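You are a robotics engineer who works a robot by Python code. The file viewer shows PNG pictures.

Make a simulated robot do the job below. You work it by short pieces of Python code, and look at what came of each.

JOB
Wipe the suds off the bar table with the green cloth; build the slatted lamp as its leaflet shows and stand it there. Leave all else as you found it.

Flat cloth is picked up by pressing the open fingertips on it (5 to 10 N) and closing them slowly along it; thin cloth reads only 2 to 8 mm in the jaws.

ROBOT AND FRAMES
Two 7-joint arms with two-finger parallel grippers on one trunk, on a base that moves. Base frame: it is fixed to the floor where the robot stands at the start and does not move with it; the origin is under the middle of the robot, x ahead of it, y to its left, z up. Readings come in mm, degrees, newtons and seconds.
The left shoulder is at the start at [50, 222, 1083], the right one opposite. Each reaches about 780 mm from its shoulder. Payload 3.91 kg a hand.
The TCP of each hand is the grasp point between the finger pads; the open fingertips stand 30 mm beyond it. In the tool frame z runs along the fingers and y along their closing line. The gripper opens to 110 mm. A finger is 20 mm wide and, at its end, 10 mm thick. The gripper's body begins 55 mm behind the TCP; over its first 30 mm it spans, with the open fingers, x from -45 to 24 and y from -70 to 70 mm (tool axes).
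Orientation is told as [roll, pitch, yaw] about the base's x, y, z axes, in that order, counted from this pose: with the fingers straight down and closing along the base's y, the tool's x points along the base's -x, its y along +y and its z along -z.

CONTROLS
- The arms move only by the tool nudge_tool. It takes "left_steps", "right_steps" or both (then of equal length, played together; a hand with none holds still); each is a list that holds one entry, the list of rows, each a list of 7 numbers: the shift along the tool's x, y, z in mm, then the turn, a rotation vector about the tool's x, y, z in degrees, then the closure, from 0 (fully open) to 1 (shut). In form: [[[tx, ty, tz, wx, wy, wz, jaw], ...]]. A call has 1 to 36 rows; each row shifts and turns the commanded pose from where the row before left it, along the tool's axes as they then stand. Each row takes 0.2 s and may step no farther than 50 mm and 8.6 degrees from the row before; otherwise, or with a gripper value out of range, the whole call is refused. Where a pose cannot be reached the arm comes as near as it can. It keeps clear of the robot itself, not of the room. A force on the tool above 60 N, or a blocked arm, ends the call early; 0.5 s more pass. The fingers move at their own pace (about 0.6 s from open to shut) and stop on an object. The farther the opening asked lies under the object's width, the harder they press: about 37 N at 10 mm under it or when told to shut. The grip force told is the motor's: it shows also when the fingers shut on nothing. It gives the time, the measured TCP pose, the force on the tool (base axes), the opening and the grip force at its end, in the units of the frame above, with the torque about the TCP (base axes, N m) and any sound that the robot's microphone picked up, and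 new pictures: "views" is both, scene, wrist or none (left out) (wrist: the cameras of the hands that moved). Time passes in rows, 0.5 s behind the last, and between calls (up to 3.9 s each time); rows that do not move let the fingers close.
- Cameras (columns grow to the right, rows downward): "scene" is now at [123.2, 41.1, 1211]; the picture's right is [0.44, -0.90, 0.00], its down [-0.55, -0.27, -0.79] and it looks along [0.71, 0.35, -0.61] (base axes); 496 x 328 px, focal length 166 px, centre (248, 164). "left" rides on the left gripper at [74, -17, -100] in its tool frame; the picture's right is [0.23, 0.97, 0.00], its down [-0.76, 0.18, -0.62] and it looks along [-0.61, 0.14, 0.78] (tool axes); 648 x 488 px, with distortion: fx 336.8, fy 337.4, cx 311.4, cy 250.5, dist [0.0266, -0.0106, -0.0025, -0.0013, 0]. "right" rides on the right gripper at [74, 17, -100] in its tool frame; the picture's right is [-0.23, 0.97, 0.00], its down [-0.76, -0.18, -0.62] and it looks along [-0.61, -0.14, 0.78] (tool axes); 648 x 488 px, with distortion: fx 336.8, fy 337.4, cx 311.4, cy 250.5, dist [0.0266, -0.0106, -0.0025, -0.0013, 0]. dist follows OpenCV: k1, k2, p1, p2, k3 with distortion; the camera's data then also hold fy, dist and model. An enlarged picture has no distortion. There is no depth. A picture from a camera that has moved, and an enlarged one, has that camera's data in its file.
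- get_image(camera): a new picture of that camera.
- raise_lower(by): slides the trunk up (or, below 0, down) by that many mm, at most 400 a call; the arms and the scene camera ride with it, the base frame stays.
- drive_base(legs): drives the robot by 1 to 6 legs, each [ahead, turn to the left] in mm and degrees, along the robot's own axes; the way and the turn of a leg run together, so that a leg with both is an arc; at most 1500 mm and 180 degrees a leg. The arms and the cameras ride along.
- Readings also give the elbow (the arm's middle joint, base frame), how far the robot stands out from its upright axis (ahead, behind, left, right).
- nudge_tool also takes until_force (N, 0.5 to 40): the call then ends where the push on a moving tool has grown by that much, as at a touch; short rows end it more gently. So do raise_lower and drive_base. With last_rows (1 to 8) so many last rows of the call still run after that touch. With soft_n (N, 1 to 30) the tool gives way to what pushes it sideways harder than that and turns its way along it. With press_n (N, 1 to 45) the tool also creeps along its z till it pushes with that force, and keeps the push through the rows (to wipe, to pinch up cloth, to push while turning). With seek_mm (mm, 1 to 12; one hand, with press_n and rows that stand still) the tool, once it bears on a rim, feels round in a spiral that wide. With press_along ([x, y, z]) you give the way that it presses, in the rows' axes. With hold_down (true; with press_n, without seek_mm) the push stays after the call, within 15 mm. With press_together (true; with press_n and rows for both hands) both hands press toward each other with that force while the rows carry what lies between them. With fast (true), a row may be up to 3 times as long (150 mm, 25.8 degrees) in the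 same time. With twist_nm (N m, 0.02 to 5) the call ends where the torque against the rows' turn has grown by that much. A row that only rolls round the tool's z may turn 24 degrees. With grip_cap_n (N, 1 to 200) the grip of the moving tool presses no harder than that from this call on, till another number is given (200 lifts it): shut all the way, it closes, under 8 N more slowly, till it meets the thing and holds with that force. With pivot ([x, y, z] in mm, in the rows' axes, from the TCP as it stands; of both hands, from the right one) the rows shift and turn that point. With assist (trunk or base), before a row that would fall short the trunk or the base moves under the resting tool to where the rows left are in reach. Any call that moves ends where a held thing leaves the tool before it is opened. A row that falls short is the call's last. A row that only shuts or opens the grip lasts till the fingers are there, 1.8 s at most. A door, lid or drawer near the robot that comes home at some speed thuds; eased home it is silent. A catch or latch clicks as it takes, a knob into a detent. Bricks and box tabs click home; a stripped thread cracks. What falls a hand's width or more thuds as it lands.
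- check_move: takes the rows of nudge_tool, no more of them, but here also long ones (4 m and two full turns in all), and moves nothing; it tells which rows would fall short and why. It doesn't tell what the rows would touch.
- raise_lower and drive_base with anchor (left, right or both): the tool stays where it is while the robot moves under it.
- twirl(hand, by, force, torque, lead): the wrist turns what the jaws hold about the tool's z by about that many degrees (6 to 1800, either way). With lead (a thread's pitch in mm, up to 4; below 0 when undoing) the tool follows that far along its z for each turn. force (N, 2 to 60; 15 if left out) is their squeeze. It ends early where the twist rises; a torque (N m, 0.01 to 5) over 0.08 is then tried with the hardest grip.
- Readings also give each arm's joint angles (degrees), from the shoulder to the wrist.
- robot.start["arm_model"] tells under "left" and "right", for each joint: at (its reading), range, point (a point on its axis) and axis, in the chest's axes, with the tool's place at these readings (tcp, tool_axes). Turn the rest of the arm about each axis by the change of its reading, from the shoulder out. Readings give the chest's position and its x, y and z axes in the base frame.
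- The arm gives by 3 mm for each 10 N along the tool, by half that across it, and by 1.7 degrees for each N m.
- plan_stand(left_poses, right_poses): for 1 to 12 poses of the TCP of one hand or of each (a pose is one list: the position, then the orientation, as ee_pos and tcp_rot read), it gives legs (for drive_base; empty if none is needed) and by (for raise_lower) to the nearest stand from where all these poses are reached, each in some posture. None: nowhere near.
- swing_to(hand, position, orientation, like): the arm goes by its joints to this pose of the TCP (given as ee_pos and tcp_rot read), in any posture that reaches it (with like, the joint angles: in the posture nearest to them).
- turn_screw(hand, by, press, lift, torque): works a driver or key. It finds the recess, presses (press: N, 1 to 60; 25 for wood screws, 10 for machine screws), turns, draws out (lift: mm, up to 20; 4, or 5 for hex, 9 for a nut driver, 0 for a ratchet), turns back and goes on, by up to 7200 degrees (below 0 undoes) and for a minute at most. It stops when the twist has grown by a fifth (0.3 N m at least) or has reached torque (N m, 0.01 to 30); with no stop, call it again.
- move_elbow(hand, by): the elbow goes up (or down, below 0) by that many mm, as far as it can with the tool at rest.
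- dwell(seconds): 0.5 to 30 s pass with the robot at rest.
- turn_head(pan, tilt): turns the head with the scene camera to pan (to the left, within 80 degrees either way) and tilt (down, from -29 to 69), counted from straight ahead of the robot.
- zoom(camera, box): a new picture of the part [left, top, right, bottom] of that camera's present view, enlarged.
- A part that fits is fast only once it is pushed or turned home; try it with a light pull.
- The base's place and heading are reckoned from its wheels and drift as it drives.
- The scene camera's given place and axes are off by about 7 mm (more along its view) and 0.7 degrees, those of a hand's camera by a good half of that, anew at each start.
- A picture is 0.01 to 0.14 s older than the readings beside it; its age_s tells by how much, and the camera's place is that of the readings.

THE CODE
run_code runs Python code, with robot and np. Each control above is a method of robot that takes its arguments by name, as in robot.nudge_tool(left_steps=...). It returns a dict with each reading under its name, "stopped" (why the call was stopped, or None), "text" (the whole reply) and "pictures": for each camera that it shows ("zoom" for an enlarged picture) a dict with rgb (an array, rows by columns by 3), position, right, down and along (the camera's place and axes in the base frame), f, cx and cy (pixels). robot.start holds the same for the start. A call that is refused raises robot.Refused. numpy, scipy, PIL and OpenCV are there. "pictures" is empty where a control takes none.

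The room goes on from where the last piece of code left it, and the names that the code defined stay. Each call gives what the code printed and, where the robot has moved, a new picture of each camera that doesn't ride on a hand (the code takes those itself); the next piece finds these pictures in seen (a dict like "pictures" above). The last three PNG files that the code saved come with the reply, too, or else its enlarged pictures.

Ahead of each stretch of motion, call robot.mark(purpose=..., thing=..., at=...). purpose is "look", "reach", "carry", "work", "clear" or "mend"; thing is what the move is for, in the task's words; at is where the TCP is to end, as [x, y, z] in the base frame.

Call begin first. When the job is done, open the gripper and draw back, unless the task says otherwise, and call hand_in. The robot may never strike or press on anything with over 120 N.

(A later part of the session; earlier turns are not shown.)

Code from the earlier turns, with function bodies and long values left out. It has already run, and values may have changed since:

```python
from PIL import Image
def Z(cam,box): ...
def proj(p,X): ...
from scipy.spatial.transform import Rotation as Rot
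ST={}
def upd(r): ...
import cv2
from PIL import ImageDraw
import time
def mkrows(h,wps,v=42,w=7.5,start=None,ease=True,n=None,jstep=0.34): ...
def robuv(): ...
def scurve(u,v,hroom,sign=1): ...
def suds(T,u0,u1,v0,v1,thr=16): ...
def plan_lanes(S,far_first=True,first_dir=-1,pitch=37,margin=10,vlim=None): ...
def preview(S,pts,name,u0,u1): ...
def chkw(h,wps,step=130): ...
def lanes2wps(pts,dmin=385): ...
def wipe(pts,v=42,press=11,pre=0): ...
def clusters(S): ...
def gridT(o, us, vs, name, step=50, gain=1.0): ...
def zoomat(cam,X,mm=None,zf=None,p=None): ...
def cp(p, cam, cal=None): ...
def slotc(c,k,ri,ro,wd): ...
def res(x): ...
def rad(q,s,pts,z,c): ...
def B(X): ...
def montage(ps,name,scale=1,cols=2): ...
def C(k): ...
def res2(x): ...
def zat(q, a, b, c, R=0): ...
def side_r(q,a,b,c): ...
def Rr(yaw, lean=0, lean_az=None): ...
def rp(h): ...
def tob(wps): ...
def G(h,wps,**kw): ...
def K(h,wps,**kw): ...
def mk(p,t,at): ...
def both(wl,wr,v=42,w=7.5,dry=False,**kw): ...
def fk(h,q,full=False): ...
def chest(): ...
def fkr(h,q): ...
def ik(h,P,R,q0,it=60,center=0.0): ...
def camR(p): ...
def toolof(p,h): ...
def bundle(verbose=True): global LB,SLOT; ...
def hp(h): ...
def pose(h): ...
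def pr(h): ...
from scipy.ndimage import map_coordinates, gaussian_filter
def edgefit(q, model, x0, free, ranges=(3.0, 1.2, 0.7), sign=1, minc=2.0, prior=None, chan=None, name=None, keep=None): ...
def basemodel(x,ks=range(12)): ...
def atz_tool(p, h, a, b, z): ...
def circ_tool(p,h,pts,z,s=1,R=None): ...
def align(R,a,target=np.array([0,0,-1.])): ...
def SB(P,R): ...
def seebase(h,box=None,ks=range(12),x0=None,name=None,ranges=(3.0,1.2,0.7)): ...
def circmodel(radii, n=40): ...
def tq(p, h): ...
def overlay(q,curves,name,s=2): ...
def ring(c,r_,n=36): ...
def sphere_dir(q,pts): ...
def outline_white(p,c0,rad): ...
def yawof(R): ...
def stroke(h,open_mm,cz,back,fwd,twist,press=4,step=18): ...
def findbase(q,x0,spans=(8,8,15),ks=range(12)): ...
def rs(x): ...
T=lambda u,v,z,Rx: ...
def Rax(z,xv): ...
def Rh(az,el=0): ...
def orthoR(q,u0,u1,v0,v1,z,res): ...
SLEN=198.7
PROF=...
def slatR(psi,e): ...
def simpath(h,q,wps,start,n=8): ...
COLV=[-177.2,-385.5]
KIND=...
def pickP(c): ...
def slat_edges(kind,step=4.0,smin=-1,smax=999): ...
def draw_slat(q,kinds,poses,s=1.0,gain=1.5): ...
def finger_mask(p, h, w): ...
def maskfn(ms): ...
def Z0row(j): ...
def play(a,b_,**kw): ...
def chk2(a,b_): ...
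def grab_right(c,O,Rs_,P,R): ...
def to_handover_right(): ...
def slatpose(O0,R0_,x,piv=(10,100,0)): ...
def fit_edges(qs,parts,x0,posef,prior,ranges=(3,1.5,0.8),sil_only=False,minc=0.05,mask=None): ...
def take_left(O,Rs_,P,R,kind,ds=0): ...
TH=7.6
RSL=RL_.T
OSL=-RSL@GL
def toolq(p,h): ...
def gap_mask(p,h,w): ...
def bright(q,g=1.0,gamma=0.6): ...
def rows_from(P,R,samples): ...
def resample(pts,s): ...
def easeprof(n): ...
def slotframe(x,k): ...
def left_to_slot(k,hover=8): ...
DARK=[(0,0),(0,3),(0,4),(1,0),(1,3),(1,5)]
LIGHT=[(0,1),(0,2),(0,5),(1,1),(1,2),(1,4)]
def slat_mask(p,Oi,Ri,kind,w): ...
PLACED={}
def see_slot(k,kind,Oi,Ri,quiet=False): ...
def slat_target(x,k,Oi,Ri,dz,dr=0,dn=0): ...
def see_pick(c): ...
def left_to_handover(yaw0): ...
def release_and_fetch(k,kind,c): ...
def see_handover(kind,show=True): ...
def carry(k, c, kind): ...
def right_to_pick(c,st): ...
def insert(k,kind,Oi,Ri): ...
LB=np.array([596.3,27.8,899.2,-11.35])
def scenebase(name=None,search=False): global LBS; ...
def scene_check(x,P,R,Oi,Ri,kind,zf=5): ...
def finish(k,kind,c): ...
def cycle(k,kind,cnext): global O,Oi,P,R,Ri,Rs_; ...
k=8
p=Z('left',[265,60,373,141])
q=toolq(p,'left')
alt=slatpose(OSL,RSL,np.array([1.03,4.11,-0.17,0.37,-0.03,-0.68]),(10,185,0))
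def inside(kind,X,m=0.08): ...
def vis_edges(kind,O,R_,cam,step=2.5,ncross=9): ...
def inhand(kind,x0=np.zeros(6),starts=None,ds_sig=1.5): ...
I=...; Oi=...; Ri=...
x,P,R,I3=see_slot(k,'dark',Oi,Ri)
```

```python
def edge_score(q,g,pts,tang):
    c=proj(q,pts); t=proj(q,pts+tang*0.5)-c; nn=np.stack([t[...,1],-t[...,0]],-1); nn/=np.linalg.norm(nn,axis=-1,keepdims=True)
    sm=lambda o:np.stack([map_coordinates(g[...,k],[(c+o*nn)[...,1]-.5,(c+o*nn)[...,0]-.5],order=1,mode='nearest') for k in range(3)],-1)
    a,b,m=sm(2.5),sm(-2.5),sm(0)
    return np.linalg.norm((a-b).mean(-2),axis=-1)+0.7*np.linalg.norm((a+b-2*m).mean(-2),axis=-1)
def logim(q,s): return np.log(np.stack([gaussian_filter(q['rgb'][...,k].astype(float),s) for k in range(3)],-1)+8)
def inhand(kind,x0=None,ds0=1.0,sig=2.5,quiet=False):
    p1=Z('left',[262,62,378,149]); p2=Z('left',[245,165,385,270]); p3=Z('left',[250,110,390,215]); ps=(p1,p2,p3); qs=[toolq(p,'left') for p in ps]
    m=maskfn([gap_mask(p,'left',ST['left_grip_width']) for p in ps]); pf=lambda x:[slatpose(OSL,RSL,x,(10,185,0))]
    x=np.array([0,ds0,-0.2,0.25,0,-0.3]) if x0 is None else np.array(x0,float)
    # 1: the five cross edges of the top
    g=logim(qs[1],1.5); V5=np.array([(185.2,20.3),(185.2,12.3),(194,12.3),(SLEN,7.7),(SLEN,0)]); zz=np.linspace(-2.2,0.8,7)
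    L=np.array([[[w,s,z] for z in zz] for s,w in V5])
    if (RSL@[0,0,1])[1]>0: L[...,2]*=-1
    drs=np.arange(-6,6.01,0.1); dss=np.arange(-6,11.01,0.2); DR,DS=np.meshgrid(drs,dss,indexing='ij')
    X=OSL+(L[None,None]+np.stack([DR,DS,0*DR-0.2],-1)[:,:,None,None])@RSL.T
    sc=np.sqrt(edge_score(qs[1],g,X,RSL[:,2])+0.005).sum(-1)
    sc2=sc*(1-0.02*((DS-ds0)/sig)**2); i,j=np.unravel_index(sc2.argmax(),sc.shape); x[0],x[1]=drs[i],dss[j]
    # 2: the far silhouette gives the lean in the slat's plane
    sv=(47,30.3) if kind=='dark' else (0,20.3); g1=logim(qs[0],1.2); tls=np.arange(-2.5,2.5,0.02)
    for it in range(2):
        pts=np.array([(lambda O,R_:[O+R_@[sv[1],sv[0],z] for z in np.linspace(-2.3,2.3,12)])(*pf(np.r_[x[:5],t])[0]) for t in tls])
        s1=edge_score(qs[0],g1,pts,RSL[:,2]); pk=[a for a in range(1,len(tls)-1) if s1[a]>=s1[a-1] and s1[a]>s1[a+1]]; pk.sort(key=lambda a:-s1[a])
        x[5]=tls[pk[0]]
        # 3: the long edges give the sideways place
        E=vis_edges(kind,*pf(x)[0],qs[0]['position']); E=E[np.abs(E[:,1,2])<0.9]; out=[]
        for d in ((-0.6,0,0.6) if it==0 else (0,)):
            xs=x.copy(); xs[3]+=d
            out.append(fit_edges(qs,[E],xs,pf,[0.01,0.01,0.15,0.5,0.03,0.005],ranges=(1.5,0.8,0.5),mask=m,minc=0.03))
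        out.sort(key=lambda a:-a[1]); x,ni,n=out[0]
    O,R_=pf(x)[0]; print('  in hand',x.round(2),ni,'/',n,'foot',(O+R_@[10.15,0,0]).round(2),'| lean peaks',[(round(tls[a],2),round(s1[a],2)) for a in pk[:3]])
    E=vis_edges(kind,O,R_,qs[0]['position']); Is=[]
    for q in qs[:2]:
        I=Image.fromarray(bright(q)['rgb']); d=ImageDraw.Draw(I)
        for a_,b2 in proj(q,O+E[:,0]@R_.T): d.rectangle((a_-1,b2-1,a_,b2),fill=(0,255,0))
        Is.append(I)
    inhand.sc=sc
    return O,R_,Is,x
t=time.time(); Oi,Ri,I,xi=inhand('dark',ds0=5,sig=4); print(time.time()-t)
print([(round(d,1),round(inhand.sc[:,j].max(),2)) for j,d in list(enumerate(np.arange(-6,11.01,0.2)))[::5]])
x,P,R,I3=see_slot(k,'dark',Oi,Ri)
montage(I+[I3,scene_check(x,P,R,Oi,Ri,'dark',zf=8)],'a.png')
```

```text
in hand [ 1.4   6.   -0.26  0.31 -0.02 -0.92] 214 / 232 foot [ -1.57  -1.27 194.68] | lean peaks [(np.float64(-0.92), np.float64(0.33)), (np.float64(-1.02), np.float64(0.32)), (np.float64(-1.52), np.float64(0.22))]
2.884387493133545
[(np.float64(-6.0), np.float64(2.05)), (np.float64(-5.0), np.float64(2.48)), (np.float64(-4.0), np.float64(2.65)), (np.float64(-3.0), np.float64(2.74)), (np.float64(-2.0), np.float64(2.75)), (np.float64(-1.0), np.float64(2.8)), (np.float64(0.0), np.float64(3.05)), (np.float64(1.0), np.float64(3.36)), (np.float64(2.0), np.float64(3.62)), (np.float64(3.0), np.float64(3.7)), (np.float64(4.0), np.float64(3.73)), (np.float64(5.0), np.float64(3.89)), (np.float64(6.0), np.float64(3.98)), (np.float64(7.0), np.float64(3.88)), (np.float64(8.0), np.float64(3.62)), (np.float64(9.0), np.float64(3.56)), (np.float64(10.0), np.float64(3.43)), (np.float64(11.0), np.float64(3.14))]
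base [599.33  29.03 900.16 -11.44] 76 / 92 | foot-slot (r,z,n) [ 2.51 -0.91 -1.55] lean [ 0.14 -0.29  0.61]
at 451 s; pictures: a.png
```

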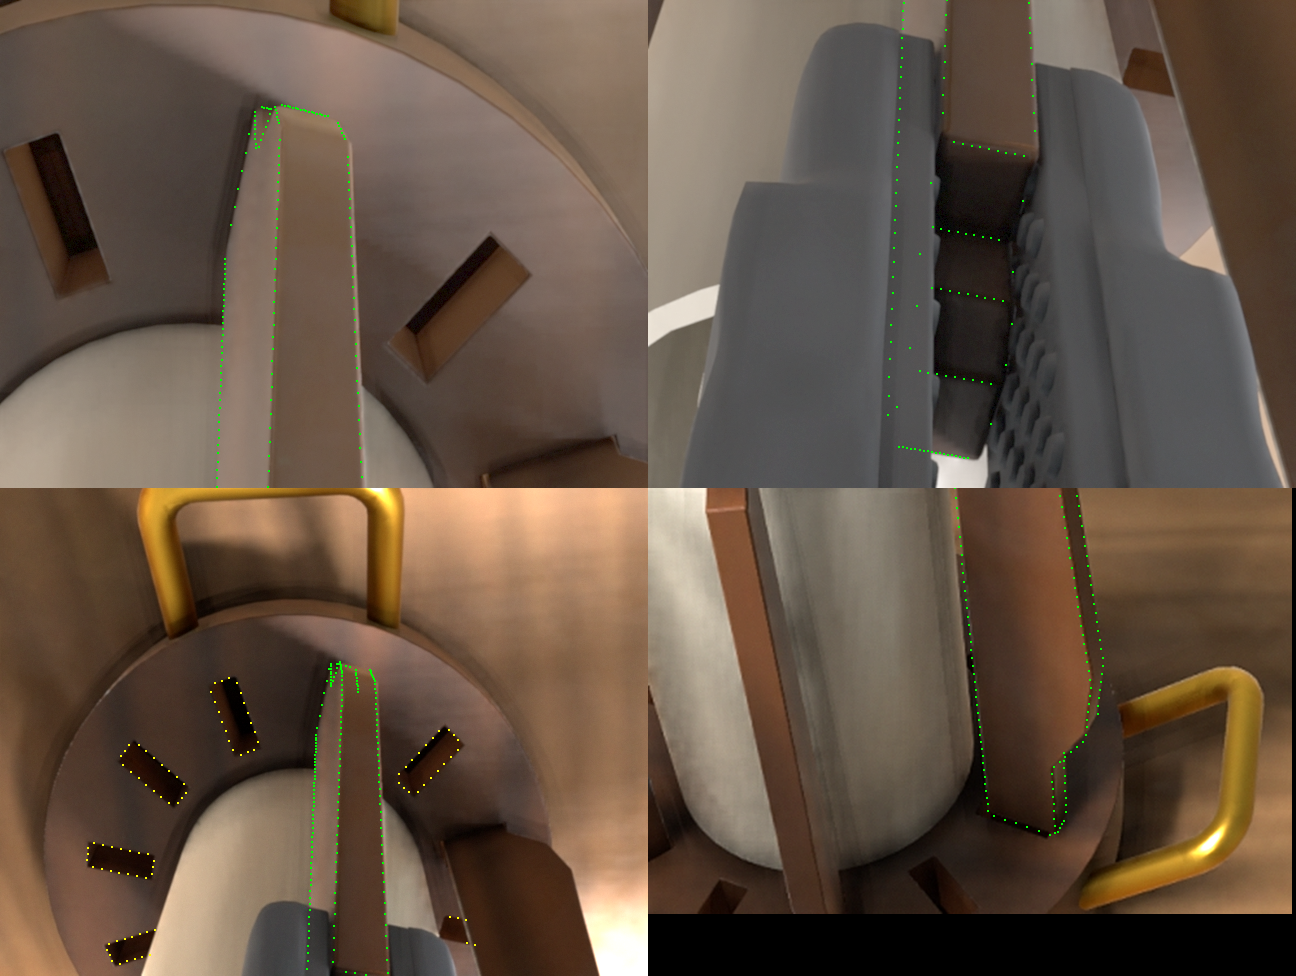

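```python
def foot_err(x,k,P,R,Oi,Ri):
    Cs,Rk=slotframe(x,k); return Rk.T@(P+R@(Oi+Ri@[10.15,0,0])-Cs),Rk
def insert(k,kind,Oi,Ri,first=True):
    x,P,R,I0=see_slot(k,kind,Oi,Ri); d,Rk=foot_err(x,k,P,R,Oi,Ri)
    if first:
        Pn,Rn=slat_target(x,k,Oi,Ri,3.0)
        if np.degrees(Rot.from_matrix(R.T@Rn).magnitude())<0.6: Pn,Rn=P+Rk@([0,3,0]-d),R
        r=G('left',[(Pn,Rn)],start=SB(P,R),n=2,ease=False,quiet=True)
    else:
        r=G('left',[(P+[0,0,2.5],R),(P+Rk@([0,2.5,0]-d),R)],start=SB(P,R),n=2,ease=False,quiet=True)
    x,P,R,I=see_slot(k,kind,Oi,Ri); d,Rk=foot_err(x,k,P,R,Oi,Ri)
    Pn=P+Rk@([0,min(d[1],2.2),0]-d); Pe=Pn-[0,0,32]
    mk('work','set the '+kind+' slat home in its slot',Pe+[0,0,6])
    rows=mkrows('left',tob([(Pn,R)]),start=SB(P,R),n=1)+mkrows('left',tob([(Pe,R)]),start=SB(Pn,R),v=4,ease=False)
    r=upd(robot.nudge_tool(left_steps=[rows],until_force=5)); print(r['stopped'][:40] if r['stopped'] else None,r['left_contact_force'],[l for l in r['text'].split('\n') if 'sound' in l])
    x,P,R,I2=see_slot(k,kind,Oi,Ri); d,Rk=foot_err(x,k,P,R,Oi,Ri)
    return d,[I,I2]
mk('mend','dark slat on the rim of its slot',P-[0,0,24])
d,I=insert(8,'dark',Oi,Ri,first=False)
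if d[1]<-22:
    Ip=release_and_fetch(8,'dark',DARK[3]); O,Rs_,P,R,I5=see_handover('dark'); I+=[Ip]+I5
montage(I,'a.png')
```

```text
base [599.35  29.03 900.1  -11.44] 73 / 92 | foot-slot (r,z,n) [ 2.52 -0.85 -1.54] lean [ 0.14 -0.29  0.61]
base [599.19  29.04 899.3  -11.53] 82 / 98 | foot-slot (r,z,n) [-0.61  2.22  0.16] lean [ 0.26 -0.28  0.6 ]
stopped in row 9 (left hand): the force  [1.0, -0.2, 0.7] []
base [598.08  29.97 900.45 -11.42] 70 / 86 | foot-slot (r,z,n) [ -0.18 -25.29  -0.11] lean [ 0.24 -0.31  0.48]
slat (1, 0) offset [ 1.62 -4.65  0.06  0.03] 83 / 117
right grip 20.0 37.2 [-0.3, -0.4, -0.2]
at hand-over, t 461.3 [146.4, 19.1, -123.5, 107.7, -26.7, 35.4, 69.0] [103.6, 61.4, -118.8, 92.4, -28.7, 68.5, 85.2]
slat vs right hand: top off [-3.5  0.8 -1.5] foot off [-0.9  0.7 -3.5] turn [ 0.5 -0.   0.7] [186, 178, 178, 177] / 222
at 461 s; pictures: scene, a.png
```

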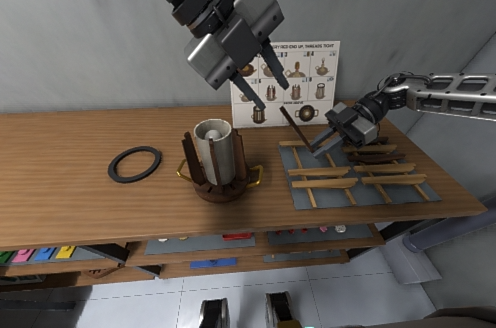

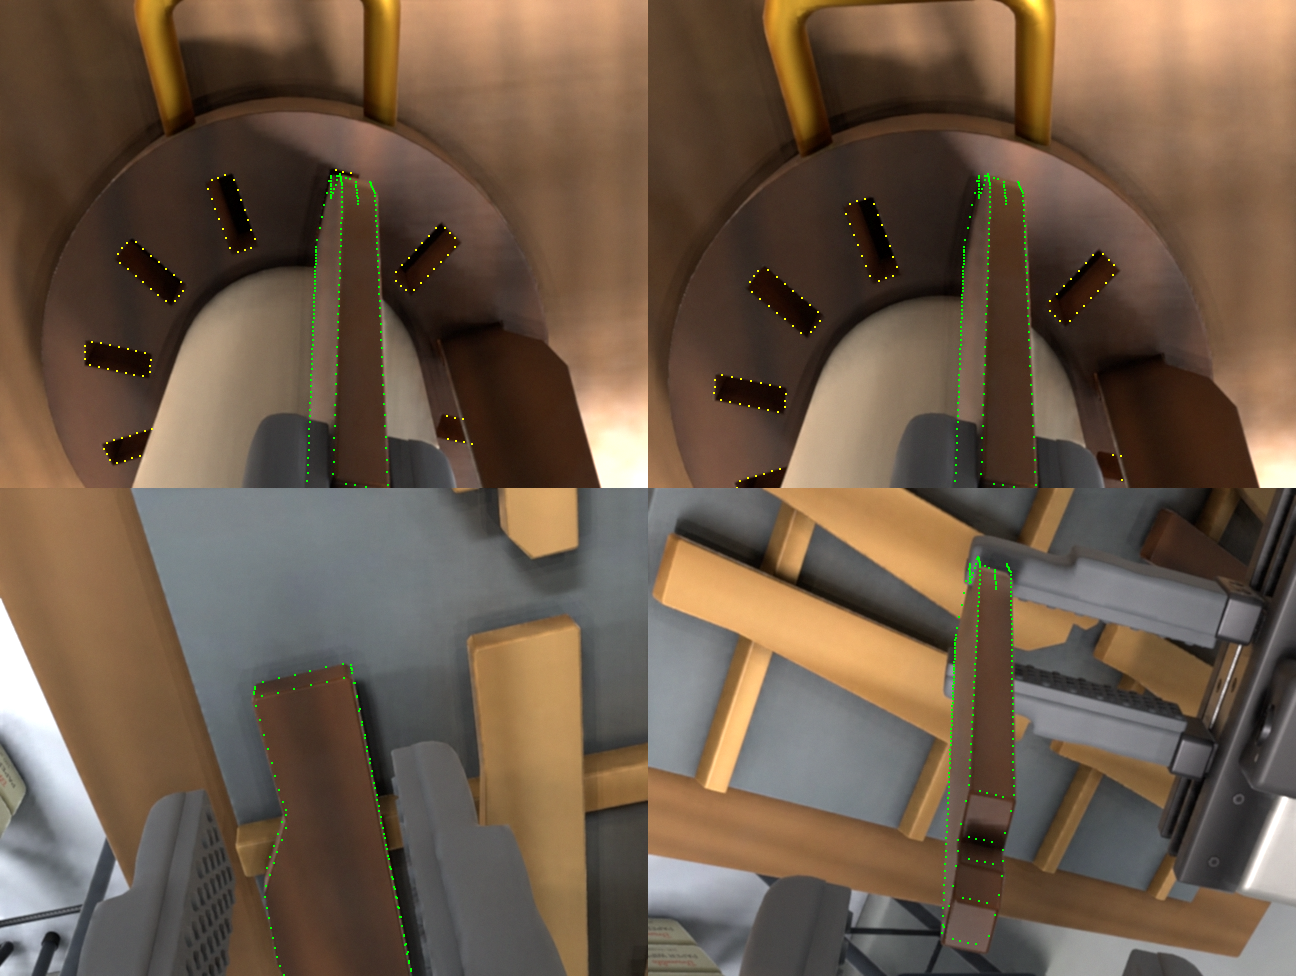

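```python
COLV[1]=-391
def cycle(k,kind,cnext):
    global Oi,Ri,O,Rs_,P,R
    take_left(O,Rs_,P,R,kind,4)
    Oi,Ri,I,xi=inhand(kind,ds0=1,sig=4)
    carry(k,cnext,kind)
    Oi,Ri,I2,xi=inhand(kind,xi,ds0=xi[1],sig=3)
    x,P,R,I3=see_slot(k,kind,Oi,Ri,quiet=True); I4=scene_check(x,P,R,Oi,Ri,kind)
    montage(I2+[I3,I4],'b.png',0.75,2)
    d,I=insert(k,kind,Oi,Ri)
    if d[1]>-22: montage(I,'a.png'); raise RuntimeError('not home')
    Ip=release_and_fetch(k,kind,cnext); out=I[1:]
    if cnext is not None:
        O,Rs_,P,R,I5=see_handover(KIND[cnext]); out+=[Ip]+I5
    montage(out+[zoomat('scene',B([598,29,980]),zf=3)],'a.png',0.75,2)
cycle(10,'dark',DARK[4])
```

```text
left grip 7.3 36.7 F [-1.1, -0.2, 0.3] [0.4, 0.0, -0.4]
  in hand [ 1.9   0.   -0.25  0.09 -0.02 -1.02] 233 / 240 foot [ -1.39  -0.53 200.67] | lean peaks [(np.float64(-1.02), np.float64(1.55)), (np.float64(-0.92), np.float64(1.54)), (np.float64(-0.12), np.float64(0.32))]
over slot 10 t 469.1 [125.6, 4.0, -118.7, 73.3, -48.0, 79.9, -1.2] [100.4, 62.3, -109.9, 86.2, -84.7, 79.8, -66.3]
  in hand [ 2.9   1.4  -0.44  0.28 -0.04 -1.26] 208 / 241 foot [ -1.16  -1.34 199.26] | lean peaks [(np.float64(-1.26), np.float64(1.94)), (np.float64(-1.16), np.float64(1.93)), (np.float64(-0.88), np.float64(0.24))]
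base [599.02  30.25 898.74 -11.36] 84 / 106 | foot-slot (r,z,n) [-0.49  8.41  1.61] lean [ 0.16  0.2  -1.09]
base [600.09  30.99 899.23 -11.39] 85 / 94 | foot-slot (r,z,n) [-0.64  2.95  0.29] lean [ 0.03 -0.33  0.12]
stopped in row 9 (left hand): the force  [0.4, -0.6, 0.4] []
base [599.33  29.21 899.11 -11.44] 79 / 88 | foot-slot (r,z,n) [ -0.48 -23.22  -0.12] lean [ 0.02 -0.38  0.12]
slat (1, 3) offset [-0.05  2.05  0.05  0.03] 121 / 151
right grip 19.7 37.4 [-0.5, -0.6, 0.0]
at hand-over, t 479.4 [144.9, 19.6, -122.5, 107.3, -28.7, 35.6, 70.2] [101.5, 61.6, -115.4, 92.0, -30.0, 69.4, 86.1]
slat vs right hand: top off [-4.2  0.7 -6.9] foot off [-3.8  0.7 -6.8] turn [-0.  -0.   0.1] [182, 179, 176, 176] / 230
at 479 s; pictures: scene, b.png, a.png
```

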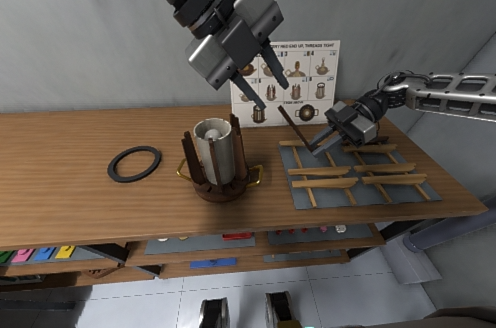

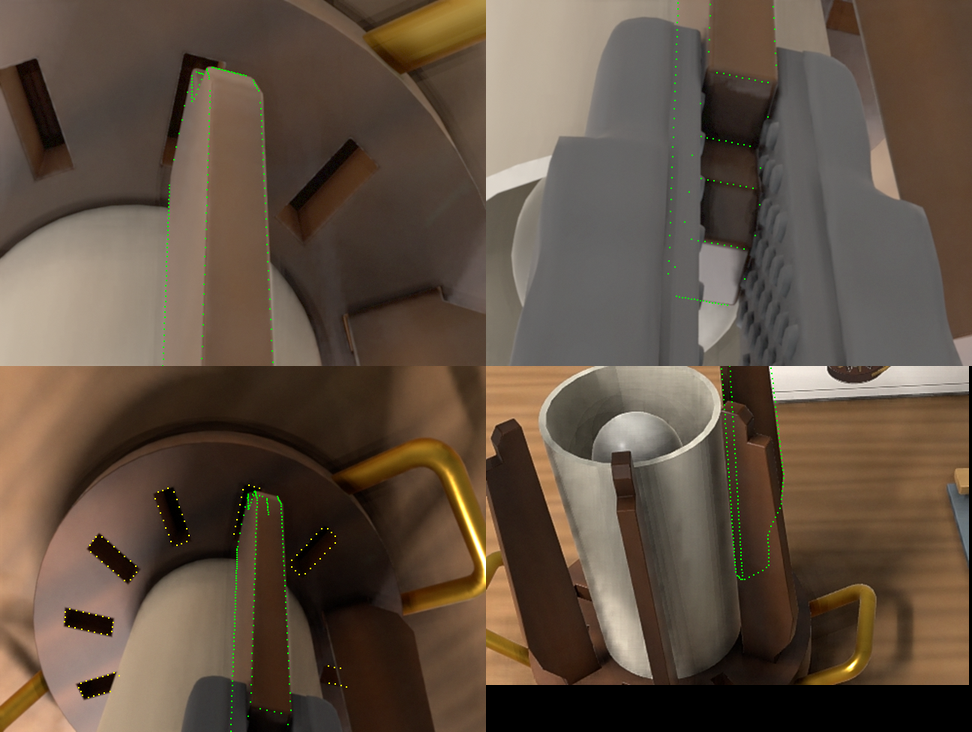

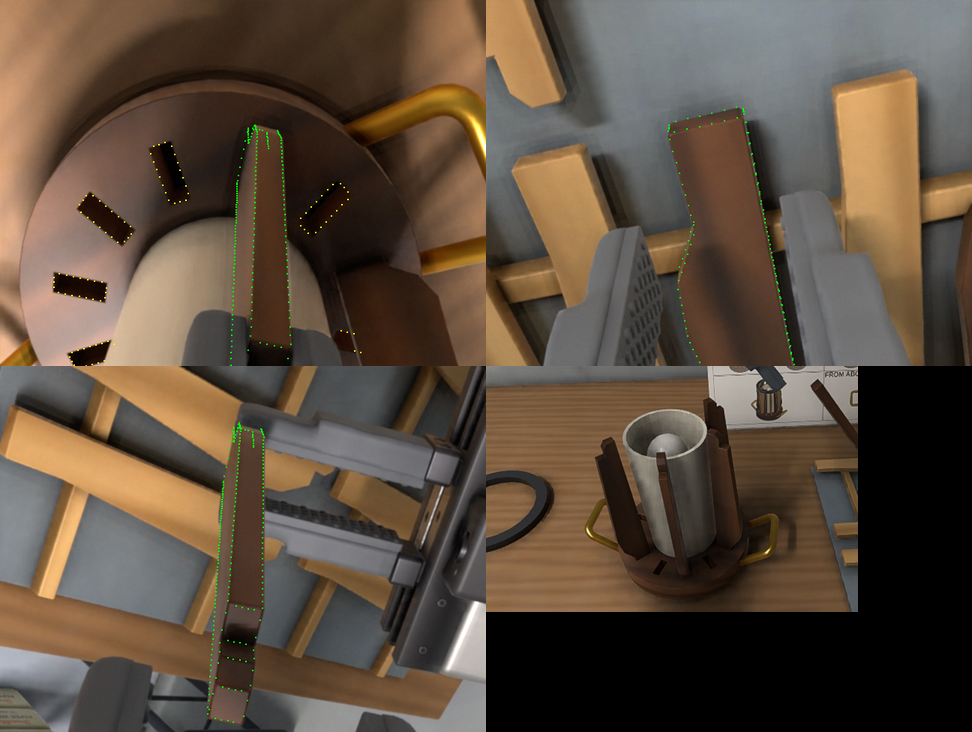

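```python
cycle(0,'dark',DARK[5])
```

```text
left grip 7.6 36.8 F [0.1, -0.4, 2.0] [-0.8, 0.5, -0.6]
  in hand [ 0.6  -0.2  -0.32 -0.25 -0.02 -0.62] 234 / 237 foot [ -1.4    0.49 200.89] | lean peaks [(np.float64(-0.62), np.float64(1.59)), (np.float64(-0.52), np.float64(1.57)), (np.float64(0.28), np.float64(0.33))]
over slot 0 t 486.9 [127.5, 7.8, -126.2, 71.1, -44.6, 79.2, 48.9] [96.4, 44.1, -109.9, 55.2, -77.5, 80.1, -79.7]
  in hand [ 1.    0.2  -0.27  0.34 -0.04 -0.72] 196 / 237 foot [ -1.32  -1.36 200.48] | lean peaks [(np.float64(-0.72), np.float64(1.3)), (np.float64(-0.62), np.float64(1.28)), (np.float64(-1.24), np.float64(0.23))]
base [598.39  32.59 899.51 -11.57] 86 / 91 | foot-slot (r,z,n) [0.46 7.88 3.29] lean [ 0.39  0.13 -0.48]
base [596.1   31.7  898.73 -11.57] 78 / 82 | foot-slot (r,z,n) [-0.53  2.58  0.22] lean [-0.24  0.05 -0.2 ]
stopped in row 9 (left hand): the force  [-0.2, 0.6, 0.5] []
base [596.83  32.26 899.19 -11.51] 76 / 78 | foot-slot (r,z,n) [ -0.69 -24.39   0.32] lean [-0.15  0.05 -0.05]
slat (1, 5) offset [ 1.56  0.78  0.07 -0.02] 77 / 106
right grip 19.6 37.3 [-0.5, 0.1, 1.2]
at hand-over, t 497.7 [138.6, 23.7, -114.8, 108.3, -42.1, 39.9, 80.5] [102.5, 61.1, -117.6, 91.8, -29.1, 69.0, 85.4]
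slat vs right hand: top off [-1.7  0.9 -2.7] foot off [ 0.4  0.8 -5. ] turn [ 0.6 -0.1  0.6] [188, 179, 179, 178] / 222
at 498 s; pictures: scene, b.png, a.png
```

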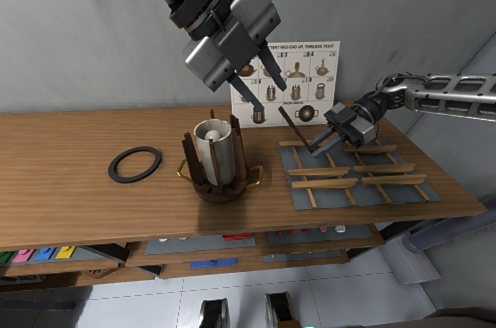

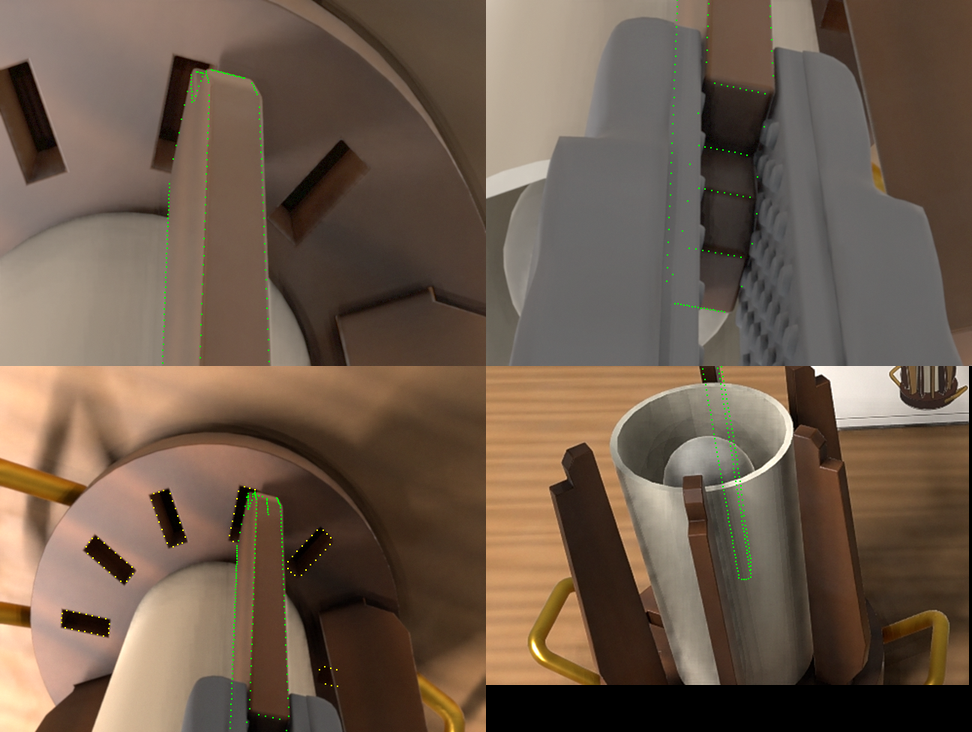

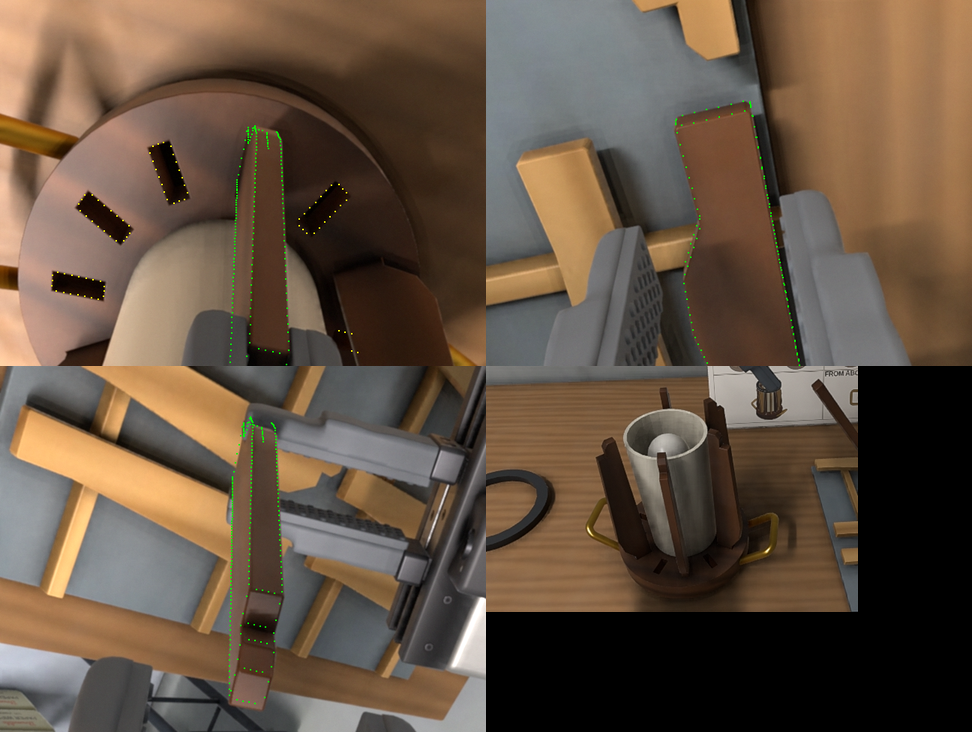

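```python
cycle(2,'dark',LIGHT[0])
```

```text
left grip 7.5 36.8 F [0.7, 0.8, 0.2] [0.1, 1.3, -0.1]
  in hand [-0.1   1.2  -0.33  0.48 -0.   -0.46] 225 / 232 foot [ -1.58  -1.87 199.49] | lean peaks [(np.float64(-0.46), np.float64(1.49)), (np.float64(-0.36), np.float64(1.47)), (np.float64(0.44), np.float64(0.33))]
over slot 2 t 505.5 [131.3, 20.2, -125.1, 87.9, -50.1, 77.4, 113.7] [100.6, 47.1, -108.5, 116.9, -88.2, 77.4, -20.7]
  in hand [ 0.3   1.4  -0.35  0.42 -0.03 -0.52] 209 / 236 foot [ -1.38  -1.72 199.29] | lean peaks [(np.float64(-0.52), np.float64(1.92)), (np.float64(-0.42), np.float64(1.89)), (np.float64(2.0), np.float64(1.52))]
base [597.02  31.5  899.5  -11.4 ] 47 / 49 | foot-slot (r,z,n) [-5.39  8.09 -0.53] lean [ 0.54  0.5  -0.23]
base [595.25  30.86 898.56 -11.51] 43 / 47 | foot-slot (r,z,n) [0.34 3.31 0.09] lean [ 0.07  0.03 -0.1 ]
stopped in row 9 (left hand): the force  [-0.1, -0.6, 0.4] []
base [596.32  30.54 899.5  -11.56] 36 / 37 | foot-slot (r,z,n) [ -0.22 -24.73   0.31] lean [-0.03  0.11 -0.16]
slat (0, 1) offset [ 0.81  2.26  0.08 -0.06] 69 / 102
right grip 20.2 37.5 [0.3, 0.3, 0.4]
at hand-over, t 515.9 [128.4, 27.1, -102.7, 108.8, -56.3, 47.0, 90.4] [100.5, 61.8, -114.2, 92.1, -30.8, 69.3, 87.0]
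slat vs right hand: top off [-3.4  0.8 -3.9] foot off [-2.2  0.7 -5.3] turn [ 0.4 -0.   0.4] [162, 161, 160, 156] / 230
at 516 s; pictures: scene, b.png, a.png
```

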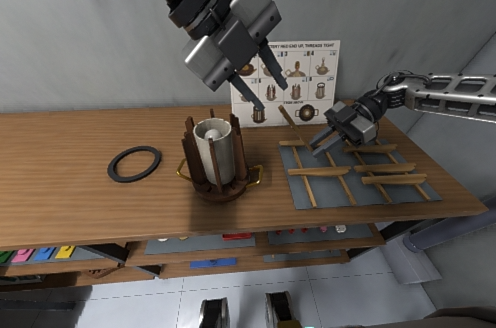

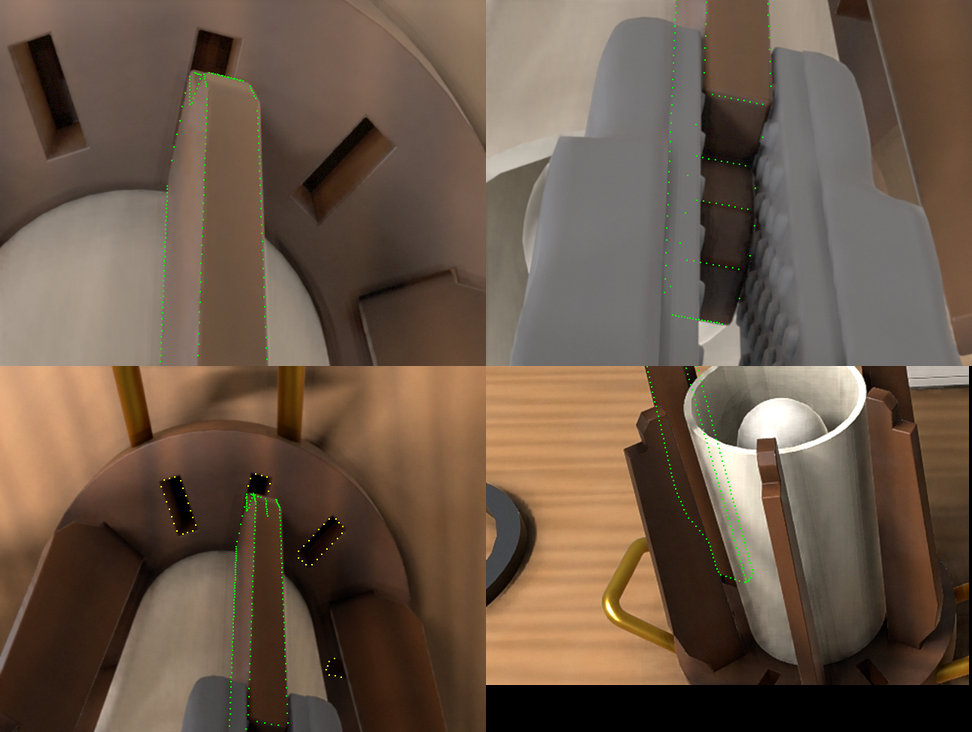

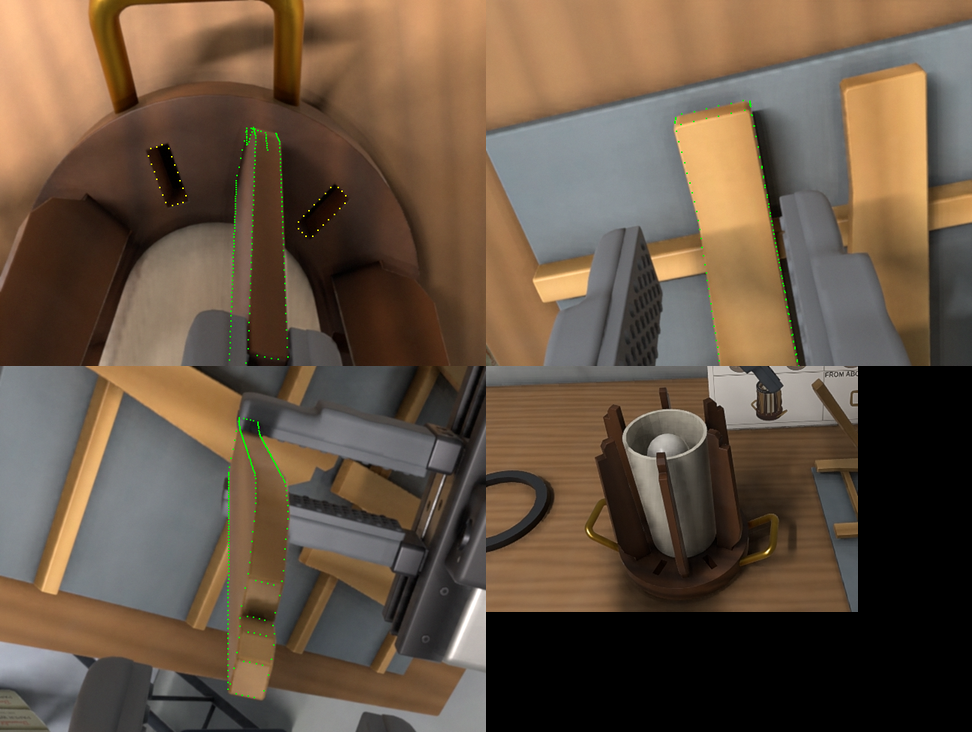

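```python
import inspect
p=robot.get_image(camera='scene')['pictures']['scene']
Image.fromarray(p['rgb']).resize((992,656)).save('s.png')
I=zoomat('scene',B([598,29,960]),zf=3)
montage([I,I5[0]],'a.png',1,2)
```

```text
at 516 s; pictures: s.png, a.png
```

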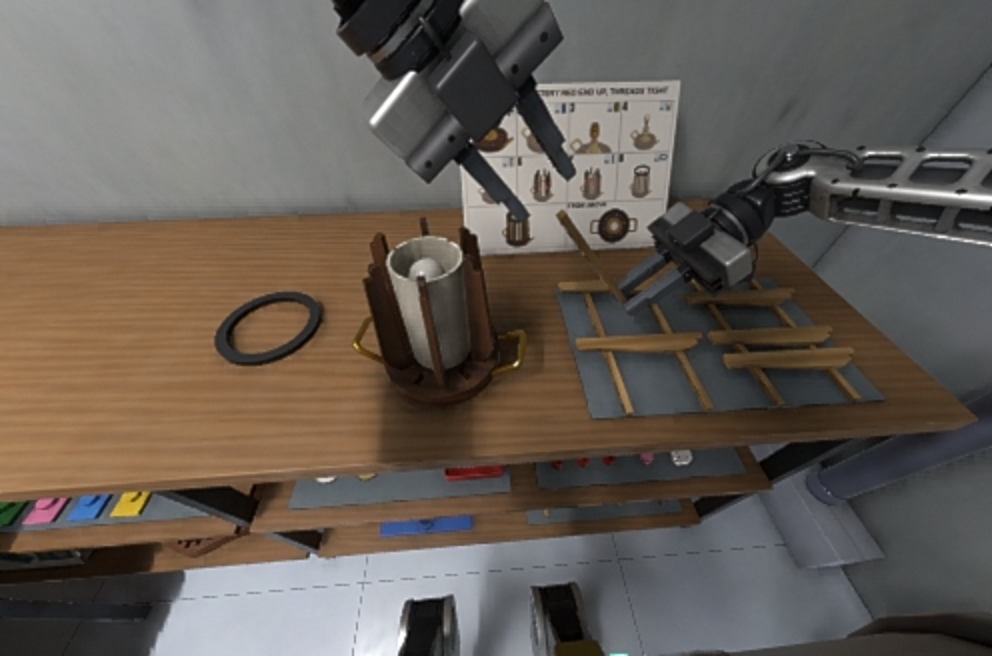

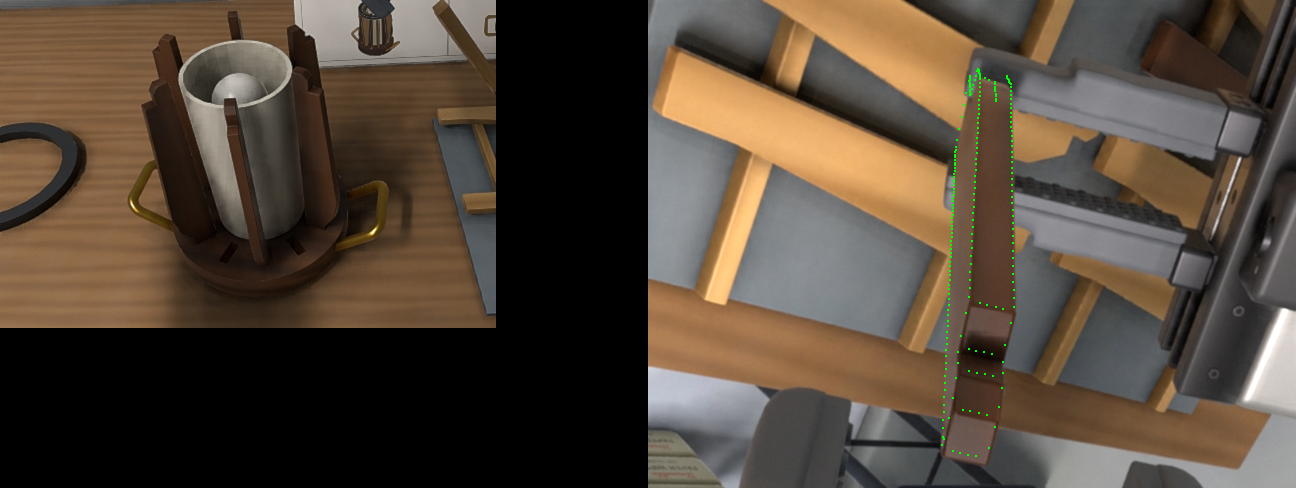

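```python
O,Rs_,P,R,I5=see_handover('light')
I6=zoomat('scene',B([880,-130,990]),zf=3.5)
montage([I5[0],I6],'a.png',1,2)
```

```text
slat vs right hand: top off [-3.4  0.9 -3.9] foot off [-2.3  0.8 -5.3] turn [ 0.4 -0.   0.3] [165, 158, 157, 155] / 223
at 516 s; pictures: a.png
```

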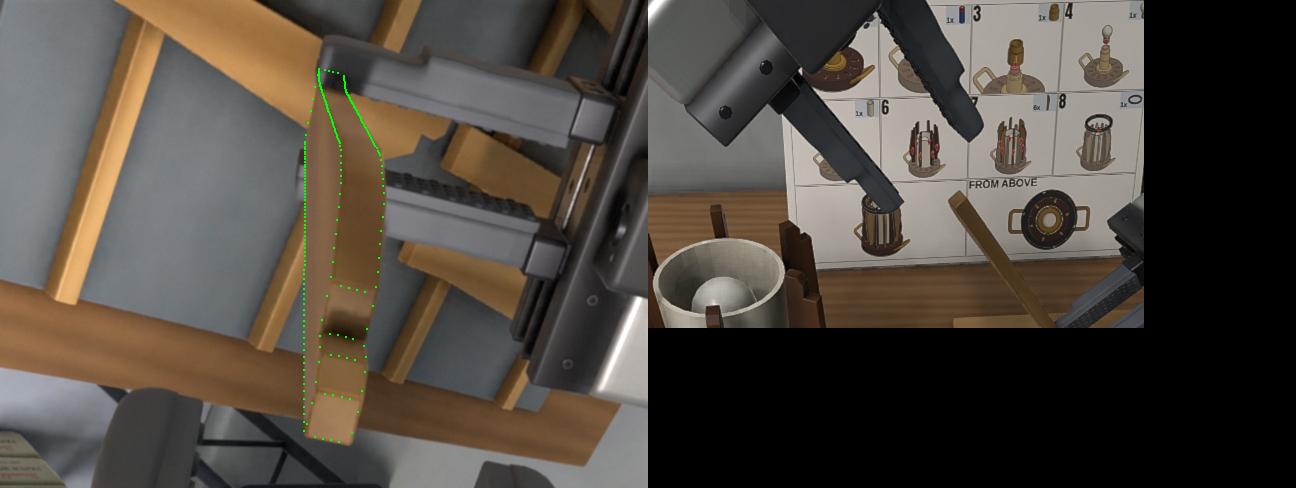

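```python
take_left(O,Rs_,P,R,'light',4)
Oi,Ri,I,xi=inhand('light',ds0=1,sig=4)
montage(I,'a.png',1,2)
```

```text
left grip 6.9 37.0 F [0.6, -0.7, 0.8] [-0.3, -0.1, -0.2]
  in hand [ 1.   -0.6  -0.41 -0.3  -0.04 -1.92] 157 / 206 foot [ -5.19   0.55 201.2 ] | lean peaks [(np.float64(-1.92), np.float64(1.17)), (np.float64(-2.0), np.float64(1.15)), (np.float64(-1.52), np.float64(0.44))]
at 518 s; pictures: scene, a.png
```

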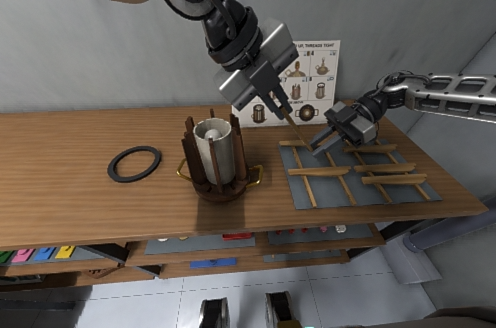

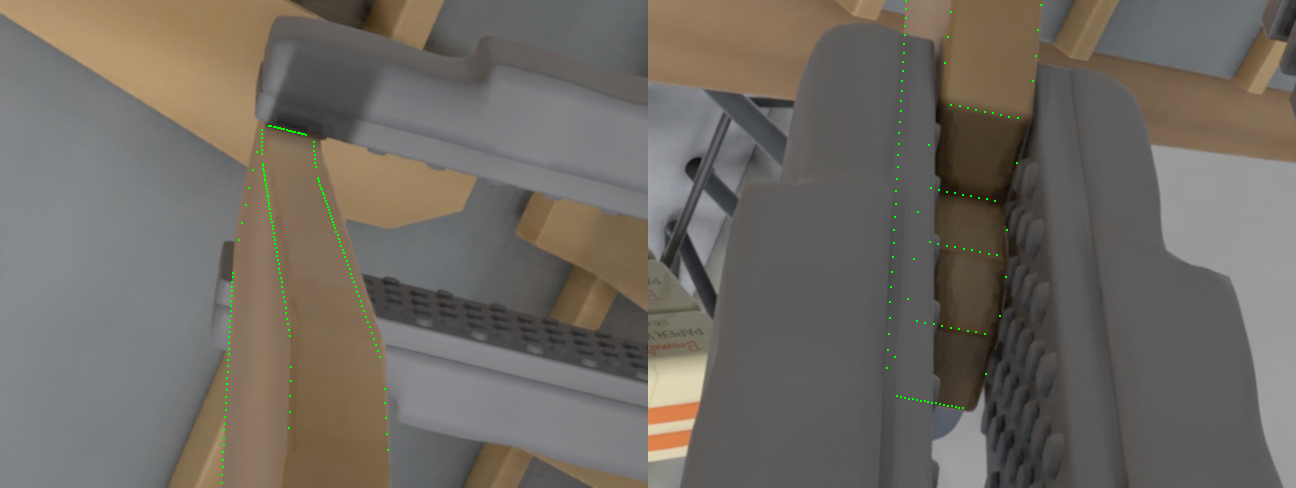

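```python
carry(5,LIGHT[1],'light')
Oi,Ri,I2,xi=inhand('light',np.r_[xi[:5],-0.3],ds0=xi[1],sig=3)
x,P,R,I3=see_slot(5,'light',Oi,Ri); I4=scene_check(x,P,R,Oi,Ri,'light')
montage(I2+[I3,I4],'b.png',1,2)
p=robot.get_image(camera='left')['pictures']['left']; Image.fromarray(bright(p)['rgb']).save('a.png')
```

```text
over slot 5 t 527.2 [105.0, 29.0, -82.7, 105.5, -73.4, 100.0, -128.6] [98.3, 43.1, -106.3, 105.6, -86.9, 78.3, -27.3]
  in hand [ 1.1  -0.8  -0.39  0.46 -0.08 -0.26] 233 / 247 foot [  0.27  -1.88 201.49] | lean peaks [(np.float64(-0.26), np.float64(4.1)), (np.float64(-0.18), np.float64(3.99)), (np.float64(1.72), np.float64(2.33))]
base [596.01  28.36 899.47 -11.68] 14 / 14 | foot-slot (r,z,n) [-4.36  6.3  -2.1 ] lean [ 0.54  0.42 -0.48]
at 527 s; pictures: scene, b.png, a.png
```

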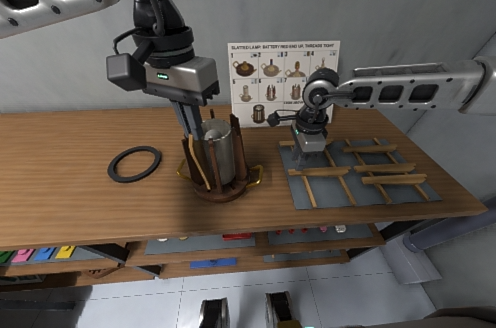

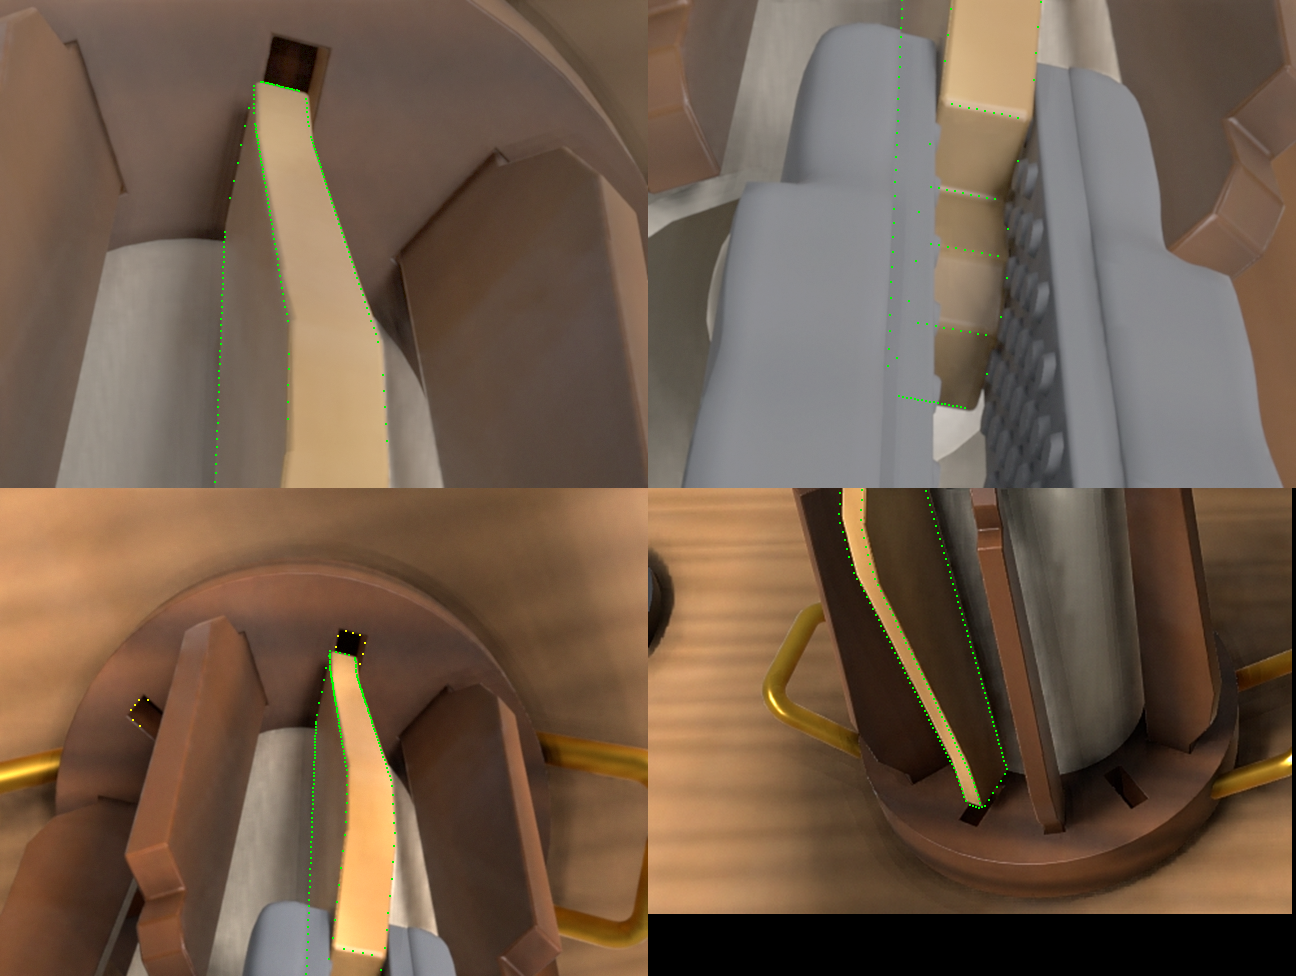

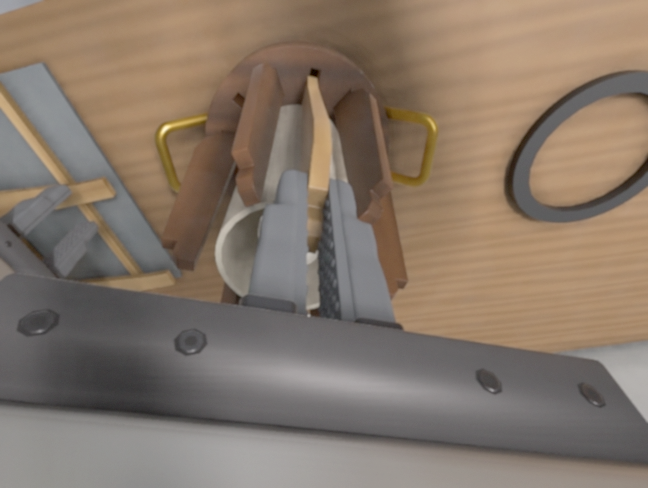

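```python
def occl(p,q,kind,Oi,Ri,tube=True,mg=2.5):
    m=slat_mask(p,Oi,Ri,kind,7.2)
    for j,kd in PLACED.items():
        Cj,Rj=slotframe(LB,j); pts=np.array([Cj+Rj@[w_-10.15,max(s-20,0),z] for s,w_ in PROF[kd] for z in (-TH/2-mg,TH/2+mg)]); cv2.fillConvexPoly(m,cv2.convexHull(np.clip(proj(q,pts),-5000,5000).astype(np.int32)),0)
    if tube:
        pts=np.vstack([ring(LB[:3],42.5),ring(LB[:3]+[0,0,157],42.5)]); cv2.fillConvexPoly(m,cv2.convexHull(np.clip(proj(q,pts),-5000,5000).astype(np.int32)),0)
    return m
p=Z('left',[195,25,395,176]); q=cp(p,'left'); P,R=toolof(p,'left')
# polar unwrap of the rim about the present fit
ph=LB[3]+15+150; aa=np.radians(ph+np.arange(-100,100,0.25)); rr=np.arange(78,93,0.05)
X=x[:3]+np.stack([rr[:,None]*np.cos(aa),rr[:,None]*np.sin(aa),0*rr[:,None]*aa],-1); c=proj(q,X)
U_=cv2.remap(q['rgb'],(c[...,0]-.5).astype(np.float32),(c[...,1]-.5).astype(np.float32),cv2.INTER_CUBIC)
I=Image.fromarray(np.clip(U_*2.0,0,255).astype(np.uint8)); d=ImageDraw.Draw(I)
for r_ in range(78,93): d.text((2,(r_-78)*20-5),str(r_)); d.line([(20,(r_-78)*20),(30,(r_-78)*20)])
I.resize((1600,600),Image.LANCZOS).save('a.png')
Image.fromarray(bright(q)['rgb']).resize((1296,976),Image.LANCZOS).save('b.png')
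```

```text
at 527 s; pictures: a.png, b.png
```

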